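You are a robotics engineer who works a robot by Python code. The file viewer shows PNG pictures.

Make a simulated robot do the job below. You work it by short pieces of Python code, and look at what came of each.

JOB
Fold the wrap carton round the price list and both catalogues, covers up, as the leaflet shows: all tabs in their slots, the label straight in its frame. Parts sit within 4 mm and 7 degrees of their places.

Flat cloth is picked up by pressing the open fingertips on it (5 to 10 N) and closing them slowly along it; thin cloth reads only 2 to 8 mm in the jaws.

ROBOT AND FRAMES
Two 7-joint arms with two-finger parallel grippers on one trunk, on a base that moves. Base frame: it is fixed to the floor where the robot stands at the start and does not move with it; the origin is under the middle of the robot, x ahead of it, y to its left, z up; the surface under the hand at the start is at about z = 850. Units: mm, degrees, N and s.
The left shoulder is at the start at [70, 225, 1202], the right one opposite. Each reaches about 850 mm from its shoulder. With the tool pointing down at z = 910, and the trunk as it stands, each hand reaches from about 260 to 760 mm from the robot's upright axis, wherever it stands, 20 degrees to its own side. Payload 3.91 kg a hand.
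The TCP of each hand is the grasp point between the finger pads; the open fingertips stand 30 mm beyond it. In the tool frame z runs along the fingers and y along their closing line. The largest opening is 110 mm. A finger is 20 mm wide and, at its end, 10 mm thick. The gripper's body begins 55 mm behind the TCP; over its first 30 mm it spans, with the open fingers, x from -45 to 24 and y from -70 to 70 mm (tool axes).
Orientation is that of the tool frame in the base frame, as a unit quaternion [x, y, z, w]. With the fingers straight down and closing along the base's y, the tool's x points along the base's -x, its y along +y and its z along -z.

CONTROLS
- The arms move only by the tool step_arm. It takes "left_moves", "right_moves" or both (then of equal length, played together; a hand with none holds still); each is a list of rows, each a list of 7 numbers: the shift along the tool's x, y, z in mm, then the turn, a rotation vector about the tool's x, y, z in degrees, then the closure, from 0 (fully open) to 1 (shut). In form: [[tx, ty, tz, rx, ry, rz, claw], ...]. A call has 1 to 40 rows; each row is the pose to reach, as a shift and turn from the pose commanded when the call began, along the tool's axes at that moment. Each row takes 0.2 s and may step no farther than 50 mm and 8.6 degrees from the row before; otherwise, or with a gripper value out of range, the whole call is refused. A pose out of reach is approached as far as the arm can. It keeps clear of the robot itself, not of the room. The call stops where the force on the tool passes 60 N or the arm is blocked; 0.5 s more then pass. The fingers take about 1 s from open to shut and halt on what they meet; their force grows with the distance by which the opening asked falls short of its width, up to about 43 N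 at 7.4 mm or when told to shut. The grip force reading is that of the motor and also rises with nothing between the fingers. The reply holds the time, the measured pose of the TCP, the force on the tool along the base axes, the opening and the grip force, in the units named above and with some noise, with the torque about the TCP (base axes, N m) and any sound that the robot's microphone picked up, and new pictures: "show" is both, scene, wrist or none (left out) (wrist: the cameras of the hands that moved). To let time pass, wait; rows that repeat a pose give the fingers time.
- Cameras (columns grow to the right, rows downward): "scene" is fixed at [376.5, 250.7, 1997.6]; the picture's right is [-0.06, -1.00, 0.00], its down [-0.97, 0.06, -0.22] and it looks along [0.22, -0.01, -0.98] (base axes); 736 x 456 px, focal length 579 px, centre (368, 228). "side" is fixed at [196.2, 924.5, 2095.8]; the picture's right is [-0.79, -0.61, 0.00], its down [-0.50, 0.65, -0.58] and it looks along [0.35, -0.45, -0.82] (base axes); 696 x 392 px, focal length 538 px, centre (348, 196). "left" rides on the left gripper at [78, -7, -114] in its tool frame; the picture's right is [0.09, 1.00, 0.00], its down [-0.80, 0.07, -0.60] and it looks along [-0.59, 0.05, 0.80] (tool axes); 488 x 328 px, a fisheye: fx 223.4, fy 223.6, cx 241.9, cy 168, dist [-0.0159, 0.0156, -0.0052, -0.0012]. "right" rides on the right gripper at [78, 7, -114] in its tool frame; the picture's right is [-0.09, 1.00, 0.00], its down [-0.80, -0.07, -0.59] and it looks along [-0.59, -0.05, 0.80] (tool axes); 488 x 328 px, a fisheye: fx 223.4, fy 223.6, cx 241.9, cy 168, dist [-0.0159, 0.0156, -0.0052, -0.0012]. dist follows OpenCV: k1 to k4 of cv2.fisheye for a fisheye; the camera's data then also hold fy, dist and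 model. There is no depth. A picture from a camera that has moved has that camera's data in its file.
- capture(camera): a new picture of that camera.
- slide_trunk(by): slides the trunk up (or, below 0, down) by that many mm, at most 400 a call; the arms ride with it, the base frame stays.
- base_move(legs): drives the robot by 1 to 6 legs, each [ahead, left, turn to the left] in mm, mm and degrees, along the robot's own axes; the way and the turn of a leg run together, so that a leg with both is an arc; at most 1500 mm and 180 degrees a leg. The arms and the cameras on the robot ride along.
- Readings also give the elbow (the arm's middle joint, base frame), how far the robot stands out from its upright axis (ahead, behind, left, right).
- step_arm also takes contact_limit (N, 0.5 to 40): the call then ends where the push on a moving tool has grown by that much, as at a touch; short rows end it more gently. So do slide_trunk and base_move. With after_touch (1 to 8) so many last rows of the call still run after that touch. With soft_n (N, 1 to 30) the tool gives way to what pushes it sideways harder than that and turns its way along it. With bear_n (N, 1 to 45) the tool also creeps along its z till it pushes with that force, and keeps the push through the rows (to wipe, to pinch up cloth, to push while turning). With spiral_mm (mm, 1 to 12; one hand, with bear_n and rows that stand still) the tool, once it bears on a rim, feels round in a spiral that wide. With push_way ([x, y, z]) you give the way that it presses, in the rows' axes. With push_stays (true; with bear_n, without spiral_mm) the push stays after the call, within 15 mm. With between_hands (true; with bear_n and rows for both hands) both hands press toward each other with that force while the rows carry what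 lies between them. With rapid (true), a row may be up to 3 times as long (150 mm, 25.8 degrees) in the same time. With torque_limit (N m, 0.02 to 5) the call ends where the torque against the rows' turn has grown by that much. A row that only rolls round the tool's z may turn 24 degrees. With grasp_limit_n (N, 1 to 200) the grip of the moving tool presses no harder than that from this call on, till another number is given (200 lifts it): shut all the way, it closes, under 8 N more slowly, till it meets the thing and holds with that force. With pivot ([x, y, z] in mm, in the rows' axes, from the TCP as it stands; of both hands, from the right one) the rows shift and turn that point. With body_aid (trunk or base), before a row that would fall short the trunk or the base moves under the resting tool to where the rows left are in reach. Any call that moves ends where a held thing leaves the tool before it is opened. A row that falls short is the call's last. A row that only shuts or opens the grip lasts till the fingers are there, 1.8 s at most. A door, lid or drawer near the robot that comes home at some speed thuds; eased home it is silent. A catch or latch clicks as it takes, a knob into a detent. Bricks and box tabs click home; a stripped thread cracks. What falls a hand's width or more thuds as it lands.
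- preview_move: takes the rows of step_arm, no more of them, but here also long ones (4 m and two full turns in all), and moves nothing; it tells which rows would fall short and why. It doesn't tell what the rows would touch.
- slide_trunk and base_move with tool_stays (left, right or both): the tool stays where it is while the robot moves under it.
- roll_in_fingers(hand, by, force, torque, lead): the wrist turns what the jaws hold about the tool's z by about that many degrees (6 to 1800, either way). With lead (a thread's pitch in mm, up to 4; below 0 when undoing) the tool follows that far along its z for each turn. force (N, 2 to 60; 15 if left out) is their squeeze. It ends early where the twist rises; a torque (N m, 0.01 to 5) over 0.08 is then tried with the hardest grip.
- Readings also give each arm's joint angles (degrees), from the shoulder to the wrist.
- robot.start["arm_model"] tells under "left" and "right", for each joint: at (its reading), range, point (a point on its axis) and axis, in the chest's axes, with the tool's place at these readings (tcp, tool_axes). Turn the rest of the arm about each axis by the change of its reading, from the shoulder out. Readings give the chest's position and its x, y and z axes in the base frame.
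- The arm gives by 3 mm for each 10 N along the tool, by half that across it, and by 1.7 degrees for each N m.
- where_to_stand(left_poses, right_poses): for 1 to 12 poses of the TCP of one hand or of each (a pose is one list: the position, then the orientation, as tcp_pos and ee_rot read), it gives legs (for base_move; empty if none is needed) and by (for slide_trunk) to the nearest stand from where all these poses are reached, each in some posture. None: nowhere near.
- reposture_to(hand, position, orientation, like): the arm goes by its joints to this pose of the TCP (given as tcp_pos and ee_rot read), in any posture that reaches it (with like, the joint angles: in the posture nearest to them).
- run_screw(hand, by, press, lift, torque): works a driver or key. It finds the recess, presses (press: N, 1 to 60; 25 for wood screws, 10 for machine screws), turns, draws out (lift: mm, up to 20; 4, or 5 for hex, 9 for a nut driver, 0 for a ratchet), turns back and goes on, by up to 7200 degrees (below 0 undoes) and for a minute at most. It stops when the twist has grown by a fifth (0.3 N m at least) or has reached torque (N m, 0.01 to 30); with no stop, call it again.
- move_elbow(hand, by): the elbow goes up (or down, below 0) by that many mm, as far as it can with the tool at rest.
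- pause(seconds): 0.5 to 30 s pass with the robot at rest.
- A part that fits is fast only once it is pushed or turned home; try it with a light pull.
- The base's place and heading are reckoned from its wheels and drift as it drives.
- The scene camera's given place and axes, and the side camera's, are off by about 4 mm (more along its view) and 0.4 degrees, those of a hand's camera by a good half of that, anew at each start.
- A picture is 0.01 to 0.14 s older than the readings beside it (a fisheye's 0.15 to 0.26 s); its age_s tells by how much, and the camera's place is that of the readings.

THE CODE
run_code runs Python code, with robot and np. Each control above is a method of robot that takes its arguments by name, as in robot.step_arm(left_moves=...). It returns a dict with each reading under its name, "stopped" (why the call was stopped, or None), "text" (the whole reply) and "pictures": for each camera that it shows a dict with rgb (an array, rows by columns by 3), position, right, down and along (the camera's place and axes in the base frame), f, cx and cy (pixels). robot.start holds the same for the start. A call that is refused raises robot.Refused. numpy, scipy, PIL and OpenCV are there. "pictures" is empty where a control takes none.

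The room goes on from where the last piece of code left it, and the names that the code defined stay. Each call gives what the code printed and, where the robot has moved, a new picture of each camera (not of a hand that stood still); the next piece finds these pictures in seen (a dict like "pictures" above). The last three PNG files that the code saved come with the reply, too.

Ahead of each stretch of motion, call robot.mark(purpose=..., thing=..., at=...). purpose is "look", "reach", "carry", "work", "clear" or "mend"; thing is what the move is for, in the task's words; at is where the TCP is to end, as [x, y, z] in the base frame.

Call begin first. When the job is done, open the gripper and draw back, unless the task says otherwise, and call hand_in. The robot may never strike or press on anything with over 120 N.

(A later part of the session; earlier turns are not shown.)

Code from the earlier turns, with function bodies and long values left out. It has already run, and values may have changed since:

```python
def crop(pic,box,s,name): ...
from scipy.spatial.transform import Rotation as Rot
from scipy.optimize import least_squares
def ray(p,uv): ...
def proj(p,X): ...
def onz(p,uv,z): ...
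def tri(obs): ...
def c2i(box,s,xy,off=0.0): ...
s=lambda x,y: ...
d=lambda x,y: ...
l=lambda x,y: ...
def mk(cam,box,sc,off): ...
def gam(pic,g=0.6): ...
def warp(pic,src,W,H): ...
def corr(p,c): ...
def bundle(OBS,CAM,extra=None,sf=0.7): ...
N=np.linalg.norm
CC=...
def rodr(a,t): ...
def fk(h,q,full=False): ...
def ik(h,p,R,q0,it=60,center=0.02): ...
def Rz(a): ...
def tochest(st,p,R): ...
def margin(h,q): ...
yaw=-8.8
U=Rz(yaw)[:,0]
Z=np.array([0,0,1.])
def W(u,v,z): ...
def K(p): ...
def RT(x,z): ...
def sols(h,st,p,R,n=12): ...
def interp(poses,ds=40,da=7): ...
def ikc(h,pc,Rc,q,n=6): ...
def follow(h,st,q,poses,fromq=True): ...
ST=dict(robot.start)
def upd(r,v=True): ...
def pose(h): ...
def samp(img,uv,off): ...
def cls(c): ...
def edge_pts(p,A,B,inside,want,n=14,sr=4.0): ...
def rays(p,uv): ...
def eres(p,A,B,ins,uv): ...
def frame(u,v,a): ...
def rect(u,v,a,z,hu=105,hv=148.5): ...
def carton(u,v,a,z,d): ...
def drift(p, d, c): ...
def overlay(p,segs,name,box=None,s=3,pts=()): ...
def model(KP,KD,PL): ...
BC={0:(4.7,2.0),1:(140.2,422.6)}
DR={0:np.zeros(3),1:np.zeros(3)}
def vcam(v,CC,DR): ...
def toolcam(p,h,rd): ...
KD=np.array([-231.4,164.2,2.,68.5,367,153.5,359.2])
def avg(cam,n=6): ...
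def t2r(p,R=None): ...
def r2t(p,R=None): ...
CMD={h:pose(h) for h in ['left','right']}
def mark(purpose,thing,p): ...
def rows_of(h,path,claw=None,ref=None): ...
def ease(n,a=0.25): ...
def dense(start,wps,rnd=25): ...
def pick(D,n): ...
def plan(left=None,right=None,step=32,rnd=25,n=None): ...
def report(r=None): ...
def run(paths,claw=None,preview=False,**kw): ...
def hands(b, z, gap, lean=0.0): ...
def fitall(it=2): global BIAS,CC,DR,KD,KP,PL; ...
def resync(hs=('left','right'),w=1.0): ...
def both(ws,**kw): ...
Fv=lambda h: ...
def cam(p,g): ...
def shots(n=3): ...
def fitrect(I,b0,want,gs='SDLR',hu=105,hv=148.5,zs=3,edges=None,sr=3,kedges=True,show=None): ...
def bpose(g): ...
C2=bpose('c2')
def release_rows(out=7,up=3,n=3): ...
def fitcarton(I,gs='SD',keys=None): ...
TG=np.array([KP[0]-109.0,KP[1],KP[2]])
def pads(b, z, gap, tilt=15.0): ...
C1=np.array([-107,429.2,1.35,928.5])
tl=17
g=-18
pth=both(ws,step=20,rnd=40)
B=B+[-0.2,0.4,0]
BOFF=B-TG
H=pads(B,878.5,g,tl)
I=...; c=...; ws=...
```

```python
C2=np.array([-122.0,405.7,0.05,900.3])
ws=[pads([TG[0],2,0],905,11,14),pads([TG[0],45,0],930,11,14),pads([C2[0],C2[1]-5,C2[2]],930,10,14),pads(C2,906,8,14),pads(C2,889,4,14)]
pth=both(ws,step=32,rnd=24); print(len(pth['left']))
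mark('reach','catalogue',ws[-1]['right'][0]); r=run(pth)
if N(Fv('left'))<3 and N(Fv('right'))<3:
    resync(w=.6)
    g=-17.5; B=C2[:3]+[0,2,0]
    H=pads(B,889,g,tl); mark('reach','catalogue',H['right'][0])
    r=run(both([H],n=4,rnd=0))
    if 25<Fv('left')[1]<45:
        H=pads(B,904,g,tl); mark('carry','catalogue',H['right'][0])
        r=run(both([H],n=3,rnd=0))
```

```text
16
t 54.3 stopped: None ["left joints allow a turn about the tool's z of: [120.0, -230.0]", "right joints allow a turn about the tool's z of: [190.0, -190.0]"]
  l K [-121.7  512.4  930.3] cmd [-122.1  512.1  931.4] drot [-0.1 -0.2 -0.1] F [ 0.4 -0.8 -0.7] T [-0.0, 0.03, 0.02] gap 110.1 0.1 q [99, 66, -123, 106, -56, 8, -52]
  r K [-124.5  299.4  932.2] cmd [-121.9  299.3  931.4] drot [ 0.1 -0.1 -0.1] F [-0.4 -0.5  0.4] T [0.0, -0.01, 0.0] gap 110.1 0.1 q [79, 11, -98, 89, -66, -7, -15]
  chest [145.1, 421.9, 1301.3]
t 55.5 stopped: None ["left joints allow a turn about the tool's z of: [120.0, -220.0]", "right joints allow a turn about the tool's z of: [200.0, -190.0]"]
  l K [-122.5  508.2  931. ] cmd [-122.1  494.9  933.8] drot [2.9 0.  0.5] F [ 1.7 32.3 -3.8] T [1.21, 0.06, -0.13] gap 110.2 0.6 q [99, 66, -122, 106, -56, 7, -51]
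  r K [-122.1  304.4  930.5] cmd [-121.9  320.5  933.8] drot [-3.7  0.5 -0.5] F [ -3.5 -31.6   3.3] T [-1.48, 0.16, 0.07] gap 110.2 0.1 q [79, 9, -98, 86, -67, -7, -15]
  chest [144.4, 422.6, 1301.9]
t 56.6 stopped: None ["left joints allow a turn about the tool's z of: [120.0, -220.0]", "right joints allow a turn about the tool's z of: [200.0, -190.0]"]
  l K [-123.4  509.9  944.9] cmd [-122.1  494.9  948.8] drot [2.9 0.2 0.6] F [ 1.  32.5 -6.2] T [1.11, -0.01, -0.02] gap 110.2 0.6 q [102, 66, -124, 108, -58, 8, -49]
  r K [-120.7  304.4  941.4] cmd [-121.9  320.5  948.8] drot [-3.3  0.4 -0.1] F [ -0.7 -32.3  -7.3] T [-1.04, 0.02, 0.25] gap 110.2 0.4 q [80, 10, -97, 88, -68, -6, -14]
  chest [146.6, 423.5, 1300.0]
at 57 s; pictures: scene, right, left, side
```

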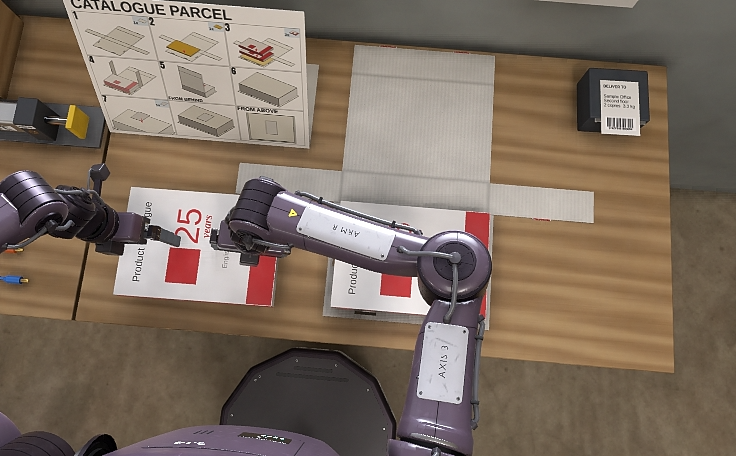

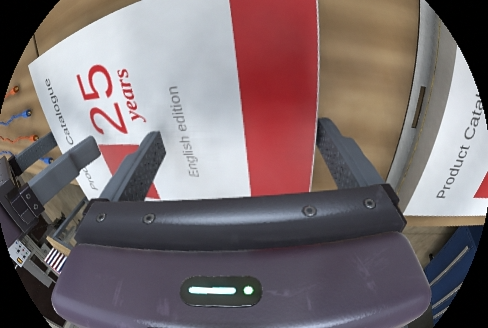

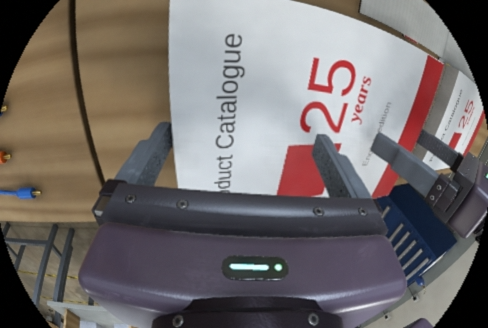

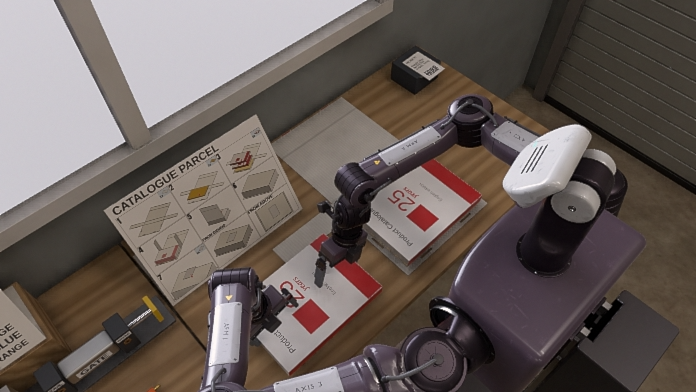

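```python
g=-18; B=TG+BOFF
ws=[pads([C2[0],C2[1]-40,C2[2]],936,g,tl),pads([B[0],25,B[2]],934,g,tl),pads(B,915,g,tl)]
pth=both(ws,step=20,rnd=36); print(len(pth['left']))
mark('carry','catalogue',ws[-1]['right'][0])
r=run(pth)
I=shots(); print(TG); c=fitrect(I,[*TG,921],('wr','twry'),'SD',zs=2,sr=2,show='SD'); c_=fitrect(I,[*TG,921],('wr','twryk'),'LR',zs=2,sr=3)
```

```text
22
t 61.3 stopped: None ["left joints allow a turn about the tool's z of: [180.0, -190.0]", "right joints allow a turn about the tool's z of: [230.0, -110.0]"]
  l K [-108.3  103.   954.8] cmd [-109.4   88.5  959.8] drot [ 3.6  0.2 -0. ] F [-0.8 32.1 -6.2] T [1.06, 0.04, -0.21] gap 110.2 0.3 q [91, 1, -108, 82, -59, 5, -6]
  r K [-108.6 -102.7  953.4] cmd [-106.3  -84.8  959.8] drot [-2.5  0.3 -1. ] F [  0.1 -32.4  -5.9] T [-1.07, -0.03, 0.13] gap 110.2 0.7 q [83, 70, -98, 100, -69, 8, -61]
  chest [145.5, 416.2, 1305.6]
[-108.6   -0.3    0.1]
SD [-107.47, -1.42, 0.17, 921.01] cost 30.2 {'S': {'f': 18, 'b': 24, 'l': 9, 'r': 11}, 'D': {'f': 23, 'b': 5, 'l': 15, 'r': 14}}
LR [-108.23, 0.33, 0.28, 923.14] cost 22.9 {'L': {'f': 7, 'b': 16, 'l': 18, 'r': 19}, 'R': {'f': 3, 'b': 14, 'l': 20, 'r': 13}}
at 61 s; pictures: scene, right, left, side, a.png, b.png
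```

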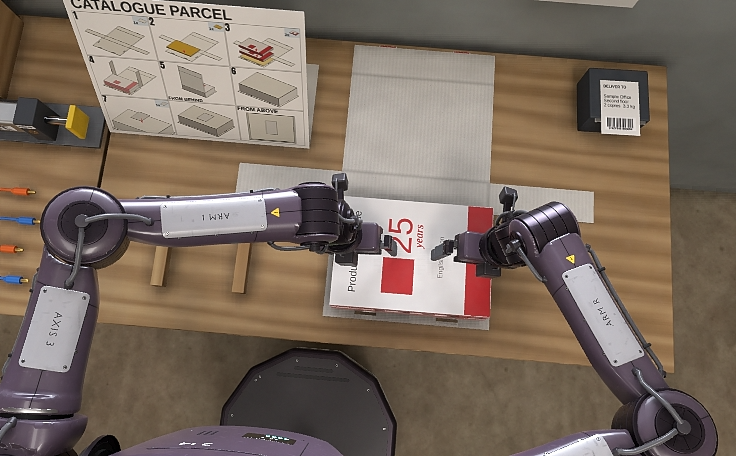

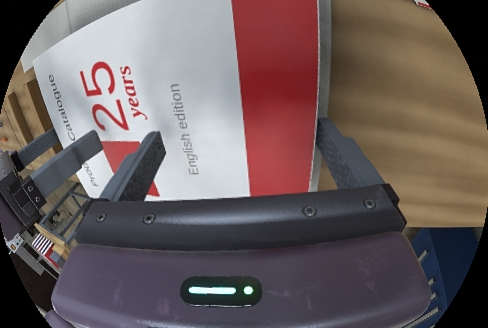

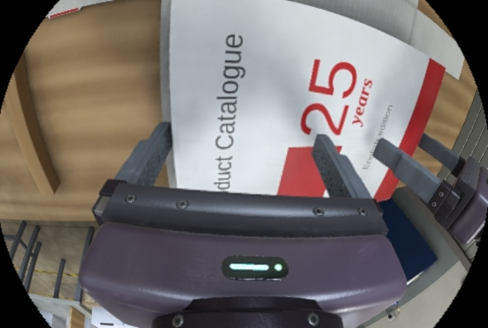

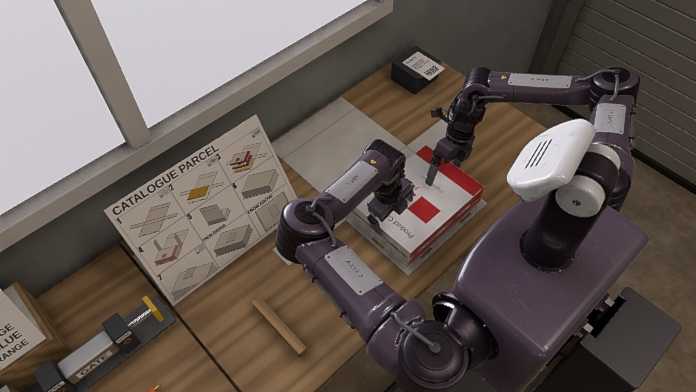

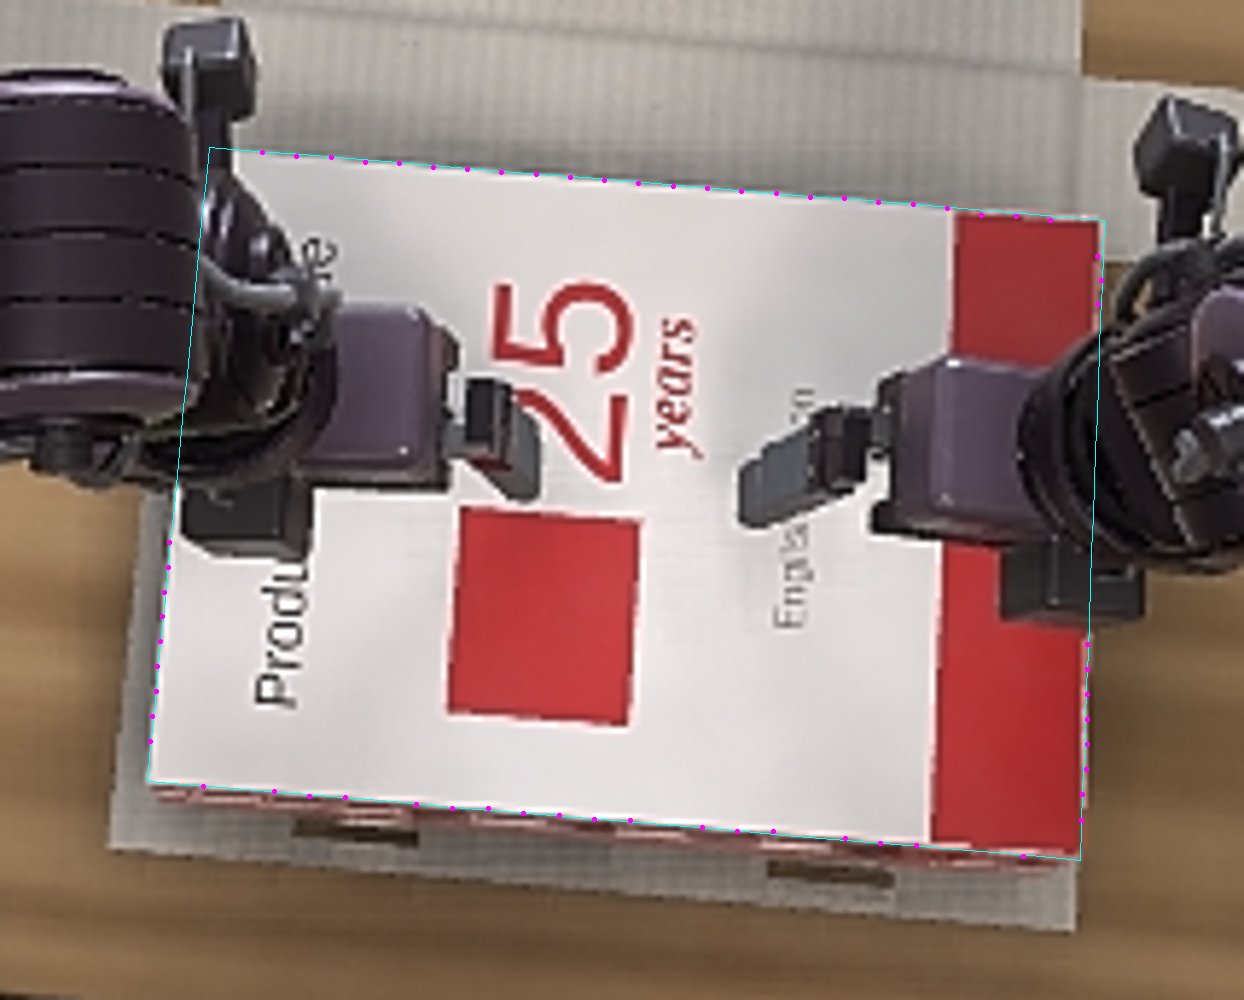

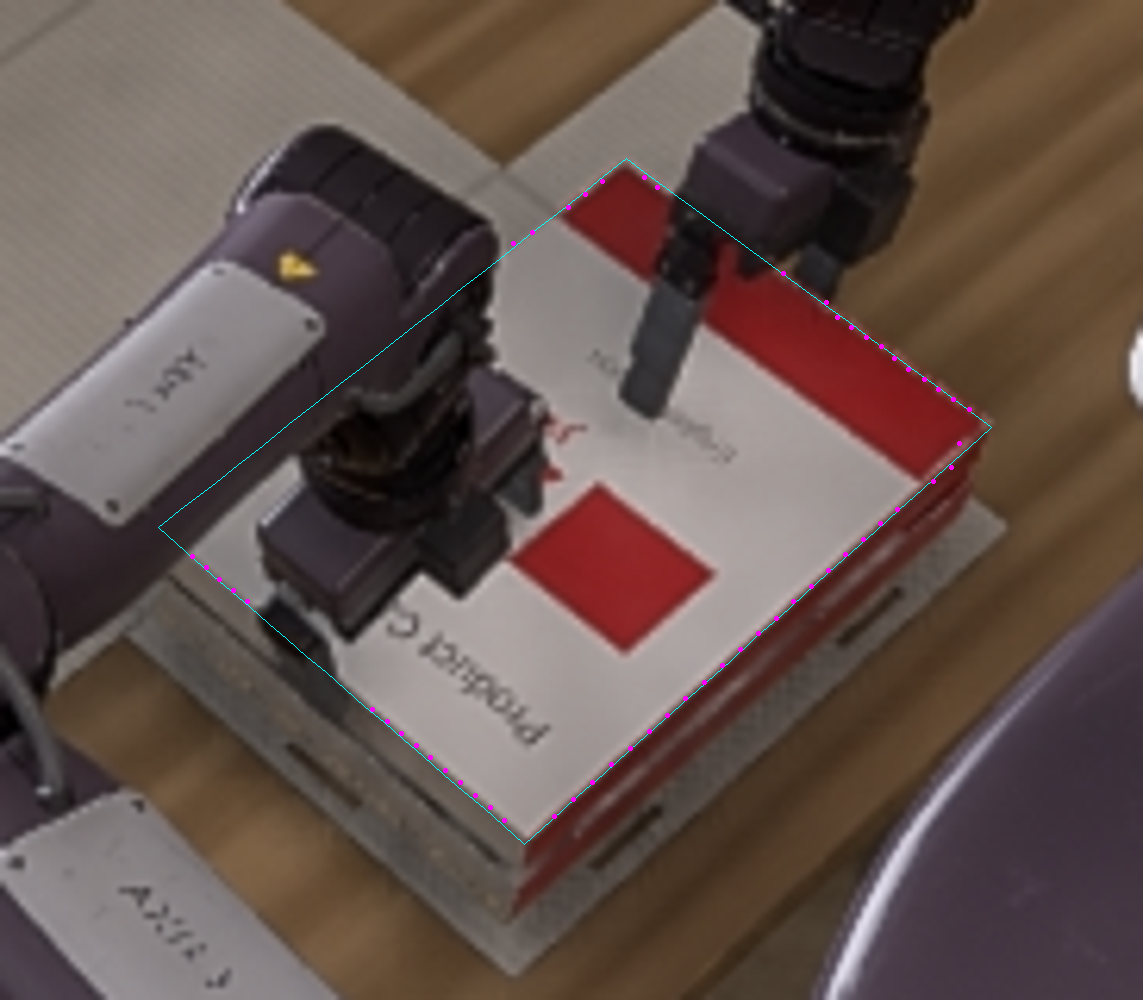

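```python
B=B+[-0.6,0.8,-0.1]
H=pads(B,906,g,tl); mark('carry','catalogue',H['right'][0])
r=run(both([pads(B,912,g,tl),H],n=3,rnd=0))
if Fv('left')[2]+Fv('right')[2]>-9:
    B2=np.array([B[0],TG[1]+.3,TG[2]+0.3])
    ws=[pads(B+(B2-B)*f,906-3*f,g*(1-f),tl-3*f) for f in (.33,.67,1)]+[pads(B2,905,7,14),pads(B2,917,12,14),pads(B2,935,16,14),pads(B2,946,18,14)]
    mark('clear','catalogue',ws[-1]['right'][0]); r=run({h:[x[h] for x in ws] for h in CMD})
    I=shots(); c=fitrect(I,[*TG,915.3],('wr','twry'),'SD',zs=.5,sr=2);c_=fitrect(I,[*TG,915.3],('wr','twryk'),'LR',zs=1,sr=3,show='LR'); k=fitcarton(I)
    for n,uv in dict(b1=(160,285),b2=(239,292)).items(): print(n,K(onz(I['S'],uv,872)))
    print(K(onz(I['D'],(256,301),872)),K(onz(I['D'],(303,350),872)))
```

```text
t 62.4 stopped: None ["left joints allow a turn about the tool's z of: [180.0, -200.0]", "right joints allow a turn about the tool's z of: [230.0, -110.0]"]
  l K [-106.9  102.6  946.5] cmd [-109.8   89.3  950.8] drot [ 3.5  0.  -0.1] F [ 1.1 30.4 -4.4] T [1.1, -0.12, -0.25] gap 110.2 0.4 q [90, 0, -109, 81, -58, 4, -7]
  r K [-109.7 -100.9  946.4] cmd [-107.1  -84.   950.8] drot [-2.8  0.3 -1. ] F [ -1.3 -32.   -2.1] T [-1.29, -0.09, 0.09] gap 110.2 0.2 q [82, 70, -98, 100, -68, 7, -61]
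  chest [144.6, 416.9, 1305.1]
t 64.8 stopped: None ["left joints allow a turn about the tool's z of: [200.0, -190.0]", "right joints allow a turn about the tool's z of: [230.0, -110.0]"]
  l K [-109.5  121.5  989.1] cmd [-109.3  120.4  988.4] drot [-0.1  0.   0.2] F [-0.3 -0.3  0.3] T [0.01, -0.02, -0.04] gap 110.1 0.0 q [95, 5, -107, 88, -60, 7, -5]
  r K [-109.8 -121.2  984.7] cmd [-107.6 -120.3  988.4] drot [ 0.3  0.2 -0.2] F [ 0.1  0.  -0.1] T [-0.01, 0.01, 0.02] gap 110.1 0.1 q [89, 73, -99, 100, -74, 10, -63]
  chest [144.3, 417.8, 1300.1]
SD [-108.19, -0.97, 0.52, 914.49] cost 25.7 {'S': {'f': 23, 'b': 24, 'l': 10, 'r': 13}, 'D': {'f': 22, 'b': 7, 'l': 16, 'r': 20}}
LR [-108.5, 0.03, 0.44, 915.04] cost 38.0 {'L': {'f': 17, 'b': 18, 'l': 23, 'r': 24}, 'R': {'f': 16, 'b': 15, 'l': 24, 'r': 17}}
carton [0.43, -0.2, 0.09, 851.1] 223 24.2
b1 [-200.2  482.6  872. ]
b2 [-200.4  327.6  872. ]
[-28.  492.2 872. ] [-199.3  488.3  872. ]
at 65 s; pictures: scene, right, left, side, a.png, b.png
```

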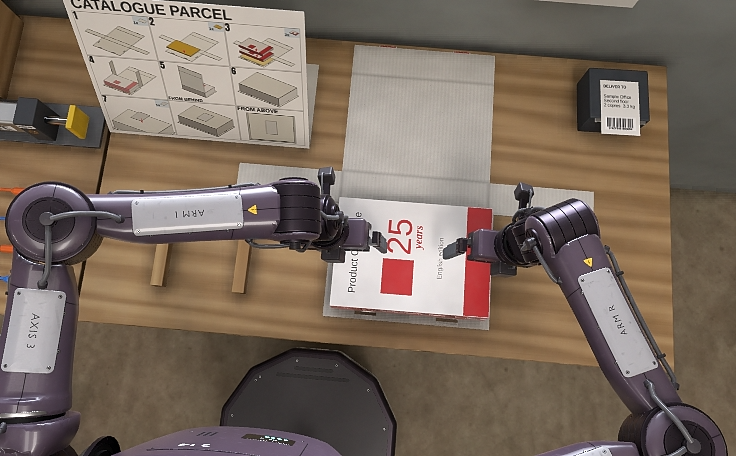

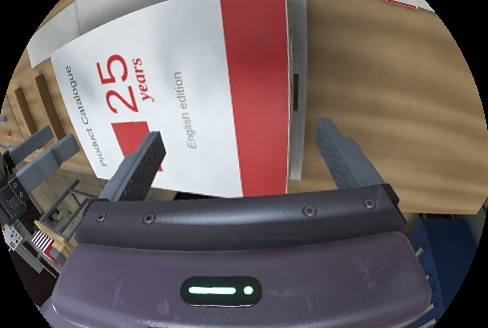

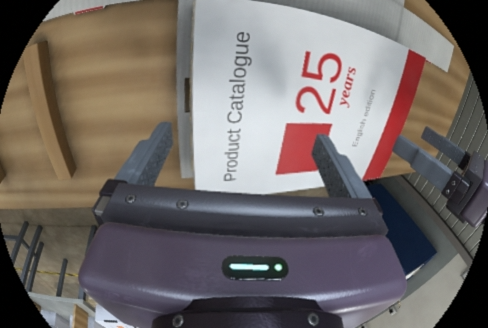

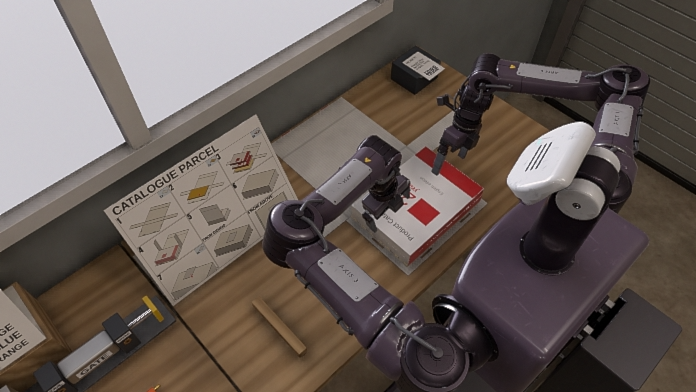

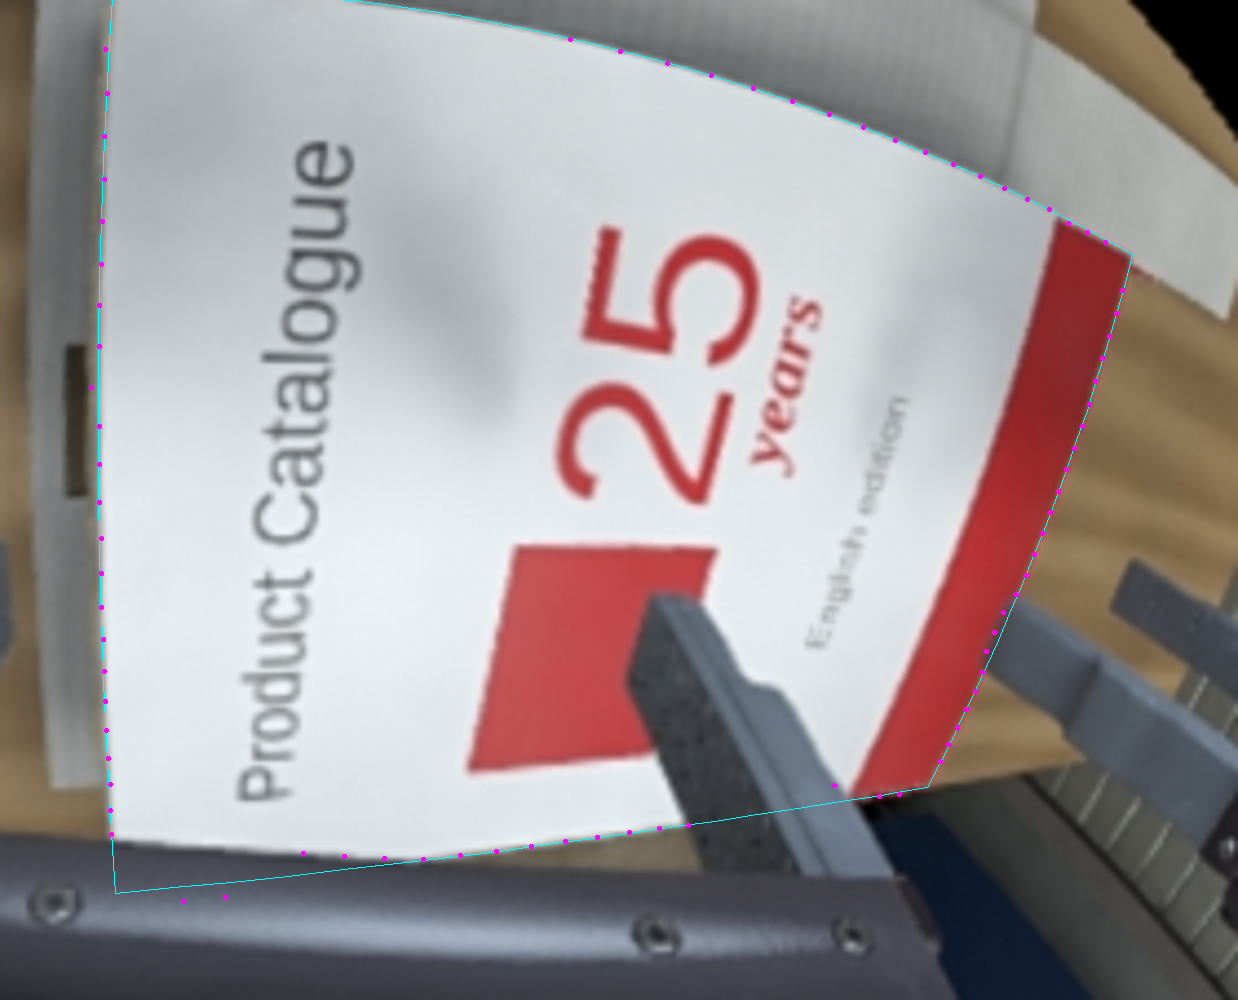

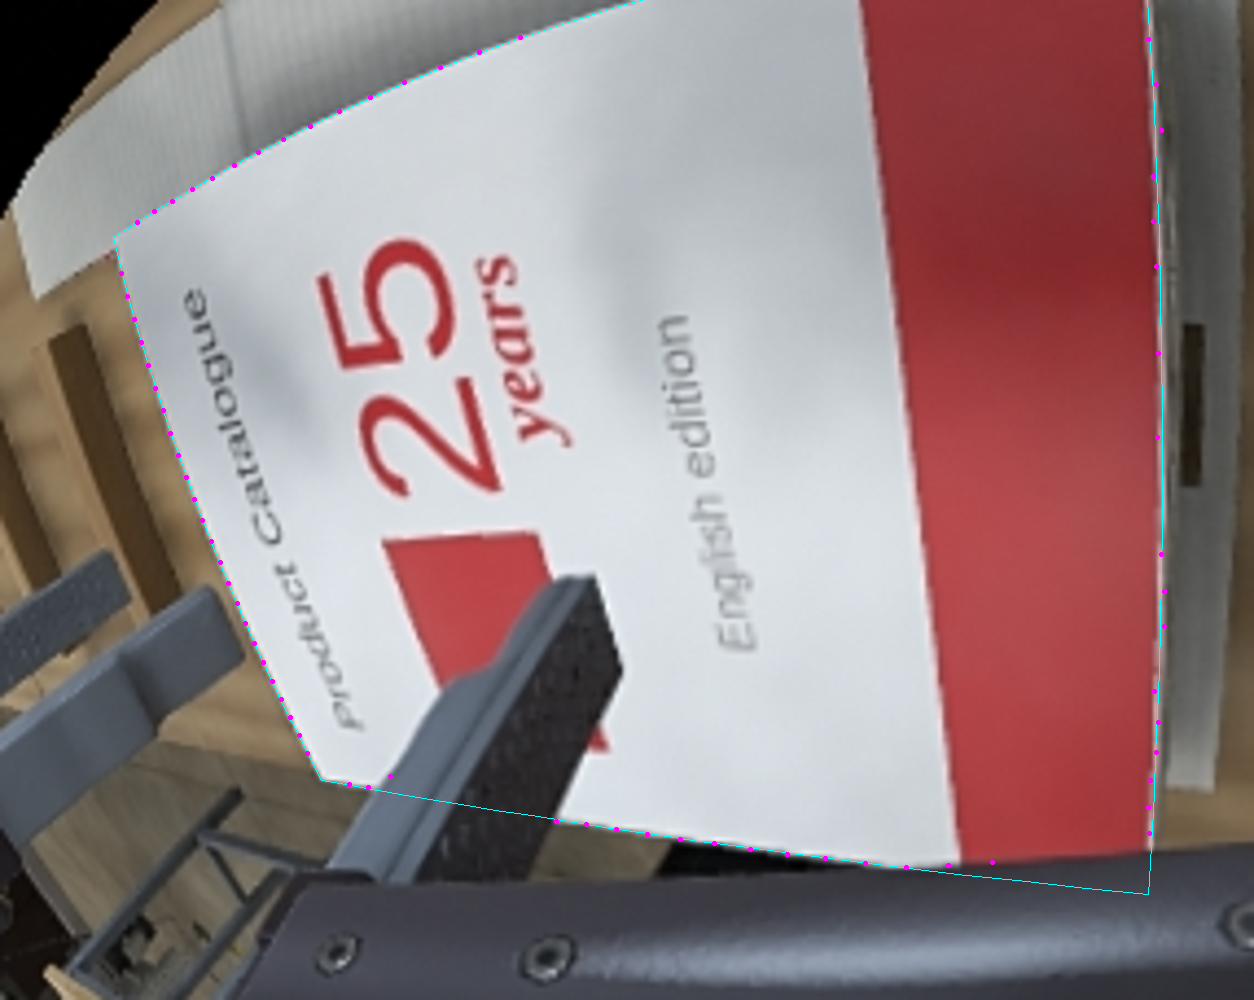

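```python
KP=k
def FK_(u,v,z): return frame(*KP[:3])(u,v,z)
def AX(): A=Rz(yaw+KP[2]); return A[:,0],A[:,1]
def opad(h,u,vabs,z,tilt,w=110.,pitch=0.):
    # outer pad's tip edge at carton coords; tilt outward
    s_=1 if h=='left' else -1; uu,vv=AX(); t=np.radians(tilt)
    R=RT(uu,-Z*np.cos(t)-s_*vv*np.sin(t)); R=Rot.from_rotvec(-np.radians(pitch)*vv).as_matrix()@R
    return (FK_(u,s_*vabs,z)-R@np.array([0,-s_*w/2,30.]),R)
VH=151.8;ZH=849.6;LW=214.7
def wingpose(h,th):
    r_=LW-np.interp(th,[0,40,55,75,90],[5,5.5,9,20,30]); tl_=np.interp(th,[0,20,70,115],[4,4,8,28]); w=np.interp(th,[0,15,90],[110,110,40]); t=np.radians(th)
    return opad(h,35,VH+r_*np.cos(t),ZH+r_*np.sin(t)-1,tl_,w),w
qq={h:np.array(ST[h+'_joint angles']) for h in CMD}
for zt in [1302,1380]:
  for ub,vb in [(-540,-30),(-515,-40)]:
    b=W(ub,vb,0); st=(b[0]+5,b[1],-8.8,zt); print(zt,ub,vb)
    for h in CMD:
        ps=[wingpose(h,t)[0] for t in (0,60,115)]+[opad(h,80,152,1030,0,0),opad(h,-170,152,920,0,0)]
        if h=='right': ps+=[(W(180,-394,947),RT(U,-Z)),(W(-150,0,950),RT(U,-Z))]
        for x in follow(h,st,qq[h],ps): print('   ',h,x)
```

```text
1302 -540 -30
    left (0, 19, [81, 38, -108, 55, -65, 11, -71])
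    left (0, 6, [103, 39, -110, 73, -78, 19, -55])
    left (0, 23, [96, 34, -102, 78, -61, 26, -41])
    left (0, 9, [105, 17, -121, 57, -75, 27, -50])
    left (0, 14, [95, 48, -115, 121, -70, -7, -19])
    right (0, 17, [80, 35, -105, 59, -67, 7, -64])
    right (0, 7, [103, 32, -109, 74, -77, 19, -48])
    right (0, 24, [95, 26, -101, 75, -60, 24, -35])
    right (0, 9, [105, 8, -122, 53, -75, 29, -45])
    right (0, 16, [97, 35, -116, 118, -68, -5, -9])
    right (164, 0, [94, 16, -147, 34, -42, 53, -47])
    right (35, 15, [94, 6, -111, 97, -69, 1, 1])
1302 -515 -40
    left (0, 19, [81, 45, -107, 63, -65, 8, -69])
    left (0, 6, [104, 45, -109, 81, -78, 17, -53])
    left (0, 23, [96, 40, -101, 85, -61, 24, -39])
    left (0, 9, [107, 23, -119, 68, -75, 23, -47])
    left (0, 14, [95, 52, -116, 126, -70, -10, -19])
    right (0, 18, [79, 39, -104, 68, -66, 3, -60])
    right (0, 8, [104, 35, -108, 83, -76, 17, -42])
    right (0, 25, [95, 29, -101, 82, -59, 21, -31])
    right (0, 10, [107, 12, -119, 63, -74, 26, -39])
    right (0, 16, [97, 33, -116, 122, -68, -7, -4])
    right (25, 0, [93, 17, -147, 34, -46, 45, -54])
    right (2, 15, [94, 4, -111, 100, -69, 1, 6])
1380 -540 -30
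    left (0, 25, [70, 30, -105, 38, -59, 12, -77])
    left (0, 9, [89, 39, -101, 69, -75, 10, -59])
    left (0, 24, [83, 33, -96, 72, -60, 19, -48])
    left (0, 10, [94, 17, -114, 52, -74, 17, -54])
    left (0, 18, [78, 47, -110, 111, -66, -17, -28])
    right (0, 23, [70, 27, -103, 43, -61, 7, -71])
    right (0, 9, [89, 32, -101, 70, -75, 9, -52])
    right (0, 25, [83, 25, -96, 69, -59, 17, -43])
    right (0, 10, [93, 8, -115, 47, -74, 19, -49])
    right (0, 18, [80, 34, -112, 108, -66, -16, -18])
    right (527, 0, [45, -15, -147, 2, -75, 85, -89])
    right (50, 13, [78, 6, -108, 87, -71, -11, -9])
1380 -515 -40
    left (0, 25, [69, 38, -103, 49, -59, 8, -75])
    left (0, 9, [89, 45, -101, 77, -75, 8, -57])
    left (0, 24, [83, 38, -96, 80, -60, 17, -46])
    left (0, 10, [95, 24, -112, 63, -74, 13, -50])
    left (0, 18, [77, 51, -110, 116, -66, -20, -28])
    right (0, 24, [69, 33, -101, 55, -60, 2, -66])
    right (0, 10, [89, 36, -101, 78, -74, 7, -47])
    right (0, 26, [82, 27, -96, 77, -58, 14, -39])
    right (0, 10, [94, 12, -113, 58, -74, 15, -43])
    right (0, 18, [80, 33, -113, 112, -66, -18, -13])
    right (182, 0, [104, 32, -147, 76, -13, 26, -22])
    right (41, 13, [77, 4, -108, 90, -71, -13, -4])
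at 65 s; pictures: none, as the robot has not moved
```

```python
print(K(r2t([140.2,422.5,0])))
mark('reach','carton side flaps',wingpose('right',0)[0][0])
r=upd(robot.base_move(legs=[[33.,-287.,0.]]),False)
print(ST['robot x, y, heading'],r['stopped'])
xy=np.array(ST['robot x, y, heading'][:2]); BC[2]=tuple(xy)
DR[2]=np.r_[DR[1][:2]+(xy-BC[1])*0.045,DR[1][2]]; BI=2
resync(); report(r)
RAW={g:avg(c,3) for g,c in zip('SDLR',['scene','side','left','right'])}
CB=np.array([-108.35,-0.45,0.48,914.8])
for g,n in zip('LR','ab'): overlay(cam(RAW[g],g),list(carton(*KP,KD).values())+list(rect(*CB).values()),n+'.png',box=(0,0,488,240),s=3)
print(DR[2])
```

```text
[-552.9  224.3    0. ]
[126.4, 144.5, -9.3] None
t 67.7 stopped: None []
  l K [ -77.2 -171.7  988.2] cmd [ -77.2 -171.7  988.2] drot [0. 0. 0.] F [-0.5  0.3  0.3] T [0.0, -0.02, 0.01] gap 110.1 0.0 q [95, 5, -107, 88, -60, 7, -5]
  r K [ -77.7 -412.9  986.7] cmd [ -77.7 -412.9  986.7] drot [ 0. -0.  0.] F [1.  0.1 0.1] T [0.02, 0.02, -0.03] gap 110.1 0.1 q [89, 73, -99, 100, -74, 10, -63]
  chest [132.2, 137.2, 1301.2]
[9.8 4.9 0.1]
at 68 s; pictures: scene, right, left, side, a.png, b.png
```

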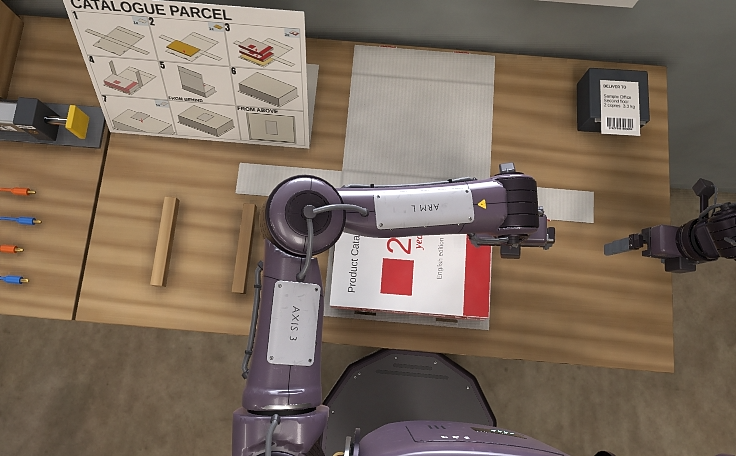

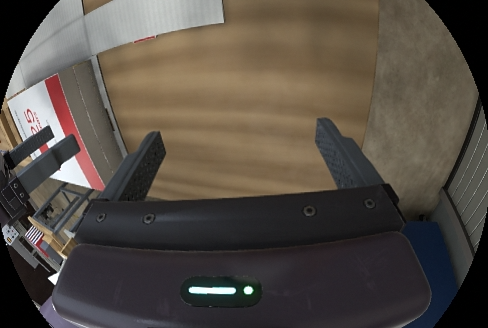

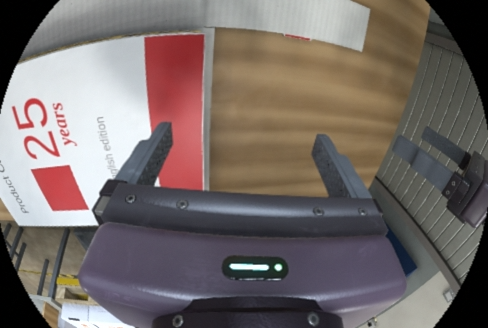

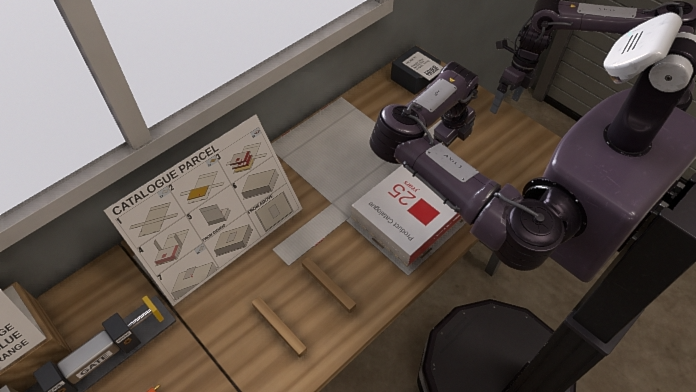

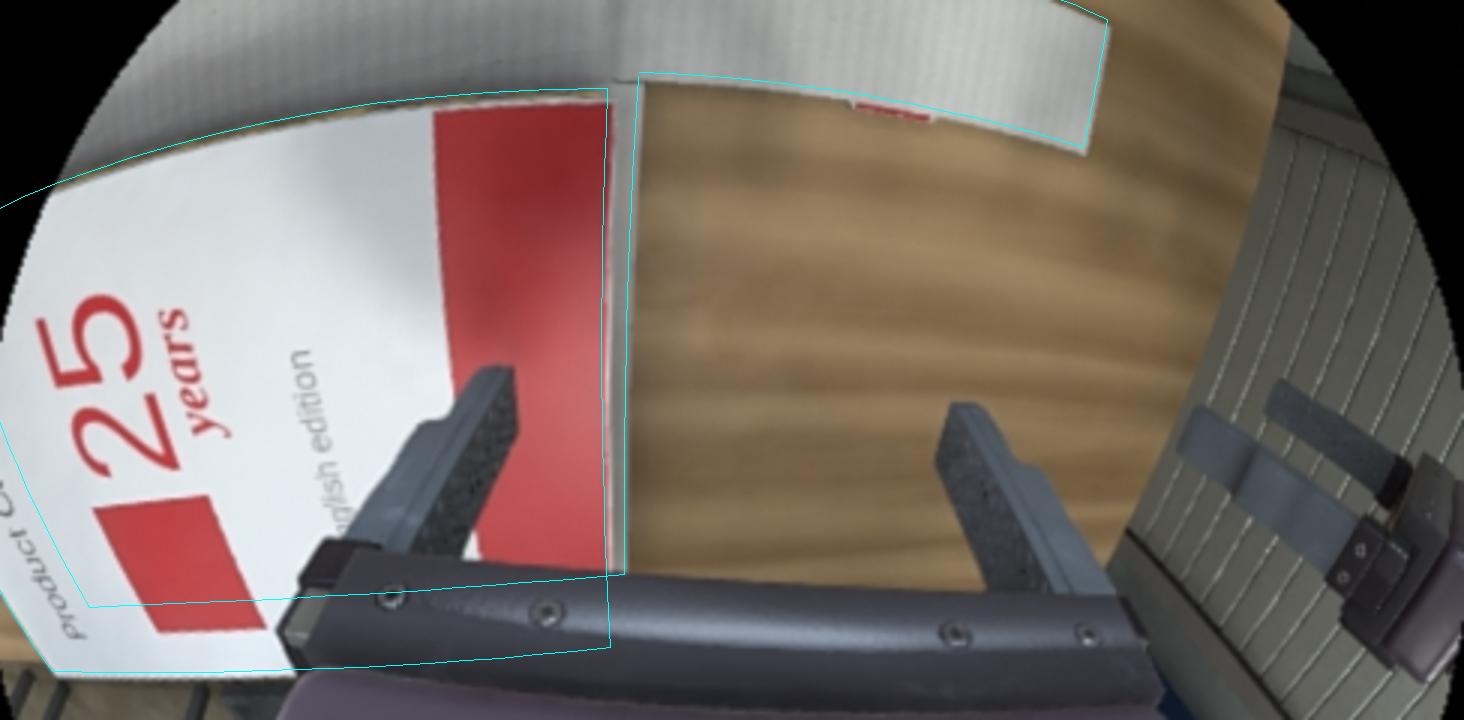

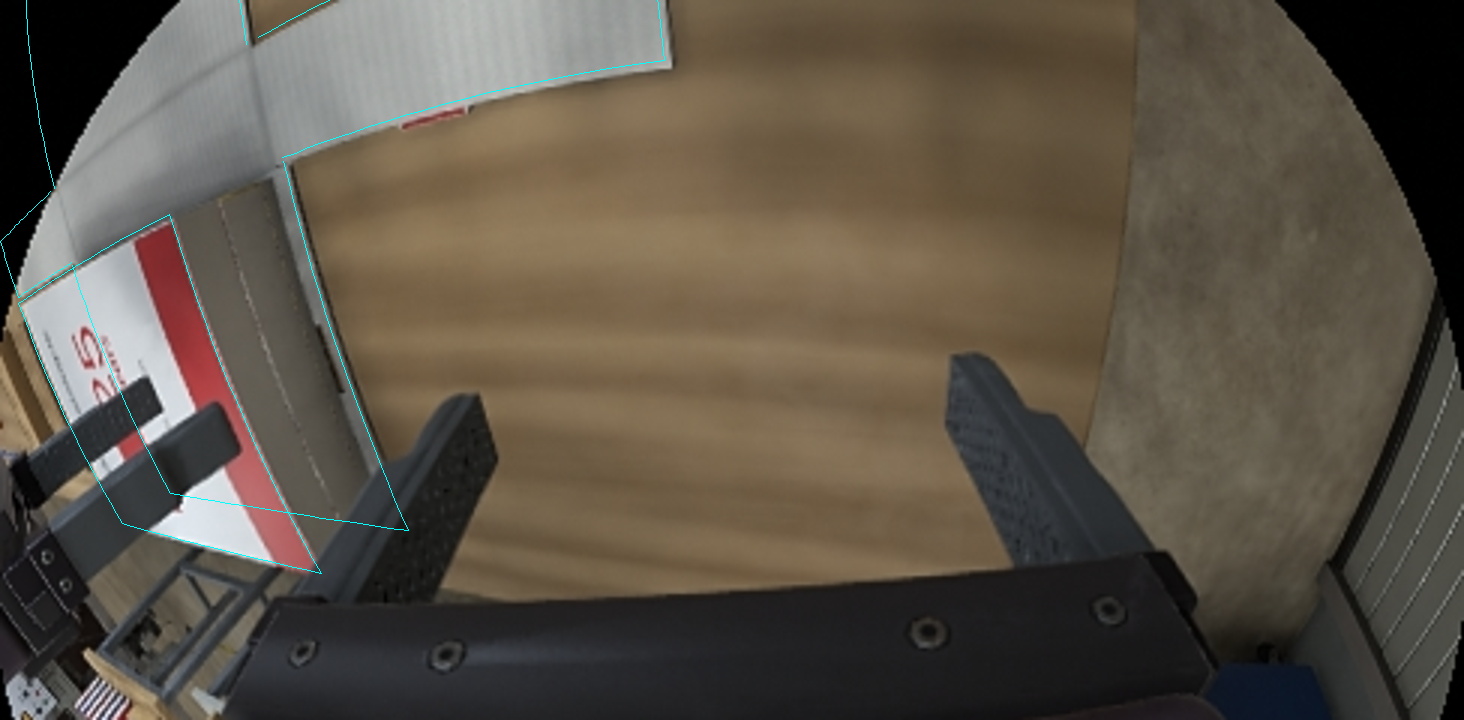

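```python
def fitdrift(views,extra=()):
    for it in range(3):
        ob=[]
        for raw,g,ed in views:
            p=cam(raw,g); ob.append([(e,edge_pts(p,*e,w,n=20,sr=6 if it==0 else 3)) for e,w in ed])
        def f(x):
            r=[]
            for j,((raw,g,ed),o) in enumerate(zip(views,ob)):
                z=x[3+6*j:9+6*j]; p=corr(drift(corr(raw,CC[g]),x[:3],BC[BI]),z); r.append(z/np.array([1,1,1,.2,.2,.2]))
                for e,uv in o:
                    if uv: q=(eres(p,*e,uv)-BIAS[g])/.8; r.append(np.sign(q)*np.sqrt(np.log1p(q*q)))
            return np.concatenate(r)
        o=least_squares(f,np.r_[DR[BI],np.zeros(6*len(views))]); DR[BI]=o.x[:3]
    print('DR',DR[BI].round(2).tolist(),round(o.cost,1),len(o.fun))
    for j,(raw,g,ed) in enumerate(views):
        p=cam(raw,g); z=o.x[3+6*j:9+6*j]; print(' ',g,K(corr(p,z)['position'])-K(p['position']),z[3:].round(2).tolist())
ED=[(e,('w','t')) for e in carton(*KP,KD).values()]+[(e,('wr','twk')) for k_,e in rect(*CB).items() if k_ in 'rl']
V2=[(RAW[g],g,ED) for g in 'LR']; fitdrift(V2)
wl=[opad('left',-20,290,950,8),opad('left',35,376,915,4),opad('left',35,374,858,4)]
wr=[opad('right',35,378,905,4),opad('right',35,374,858,4)]
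pth=plan(left=wl,right=wr,step=32,rnd=40); print(len(pth['left']))
pv=run(plan(left=wl+[wingpose('left',t)[0] for t in(0,30,60,90,115)],right=wr+[wingpose('right',t)[0] for t in(0,30,60,90,115)],n=40),preview=True)
if 'every row' in pv['text']:
    mark('reach','carton side flaps',wr[-1][0]); r=run(pth)
    RAW={g:avg(c,3) for g,c in zip('SDLR',['scene','side','left','right'])}
    V2+=[(RAW[g],g,ED[:-2]) for g in 'LR']; fitdrift(V2); report()
    for g,n in zip('LR','ab'): overlay(cam(RAW[g],g),list(carton(*KP,KD).values()),n+'.png',box=(0,0,488,240),s=3)
```

```text
DR [12.57, 5.52, 0.16] 7.0 147
  L [-0.  -0.2 -0.7] [0.07, -0.06, -0.01]
  R [ 0.   0.2 -0.5] [0.01, -0.07, -0.07]
19
every row is in reach
t 72.6 stopped: None ["left joints allow a turn about the tool's z of: [110.0, -260.0]", "right joints allow a turn about the tool's z of: [240.0, -130.0]"]
  l K [ 35.3 322.  891.9] cmd [ 34.9 321.1 891.8] drot [0.1 0.2 0. ] F [-0.1 -0.6 -0.6] T [0.02, -0.01, 0.0] gap 110.1 0.1 q [90, 46, -123, 64, -58, 17, -68]
  r K [  35.  -322.2  890.7] cmd [  36.  -321.4  891.8] drot [-0.1  0.1  0.4] F [-0.4  0.7  0.1] T [-0.03, 0.01, 0.01] gap 110.1 0.0 q [80, 39, -102, 70, -68, 2, -58]
  chest [133.7, 141.1, 1300.5]
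DR [12.01, 6.22, 0.24] 11.4 282
  L [ 0.3 -1.  -0.6] [0.08, -0.02, 0.02]
  R [ 0.2 -0.8 -0.5] [0.03, -0.08, -0.02]
  L [-0.2  0.6 -0. ] [0.04, -0.02, -0.02]
  R [-0.4  1.2 -0.6] [0.0, -0.11, 0.08]
  l K [ 34.1 323.3 891.9] cmd [ 33.8 322.4 891.8] drot [0.1 0.2 0. ] F [-0.1 -0.6 -0.6] T [0.02, -0.01, 0.0] gap 110.1 0.1 q [90, 46, -123, 64, -58, 17, -68]
  r K [  34.7 -320.9  890.7] cmd [  35.6 -320.1  891.8] drot [-0.1  0.1  0.4] F [-0.4  0.7  0.1] T [-0.03, 0.01, 0.01] gap 110.1 0.0 q [80, 39, -102, 70, -68, 2, -58]
  chest [133.7, 141.1, 1300.5]
at 73 s; pictures: scene, right, left, side, a.png, b.png
```

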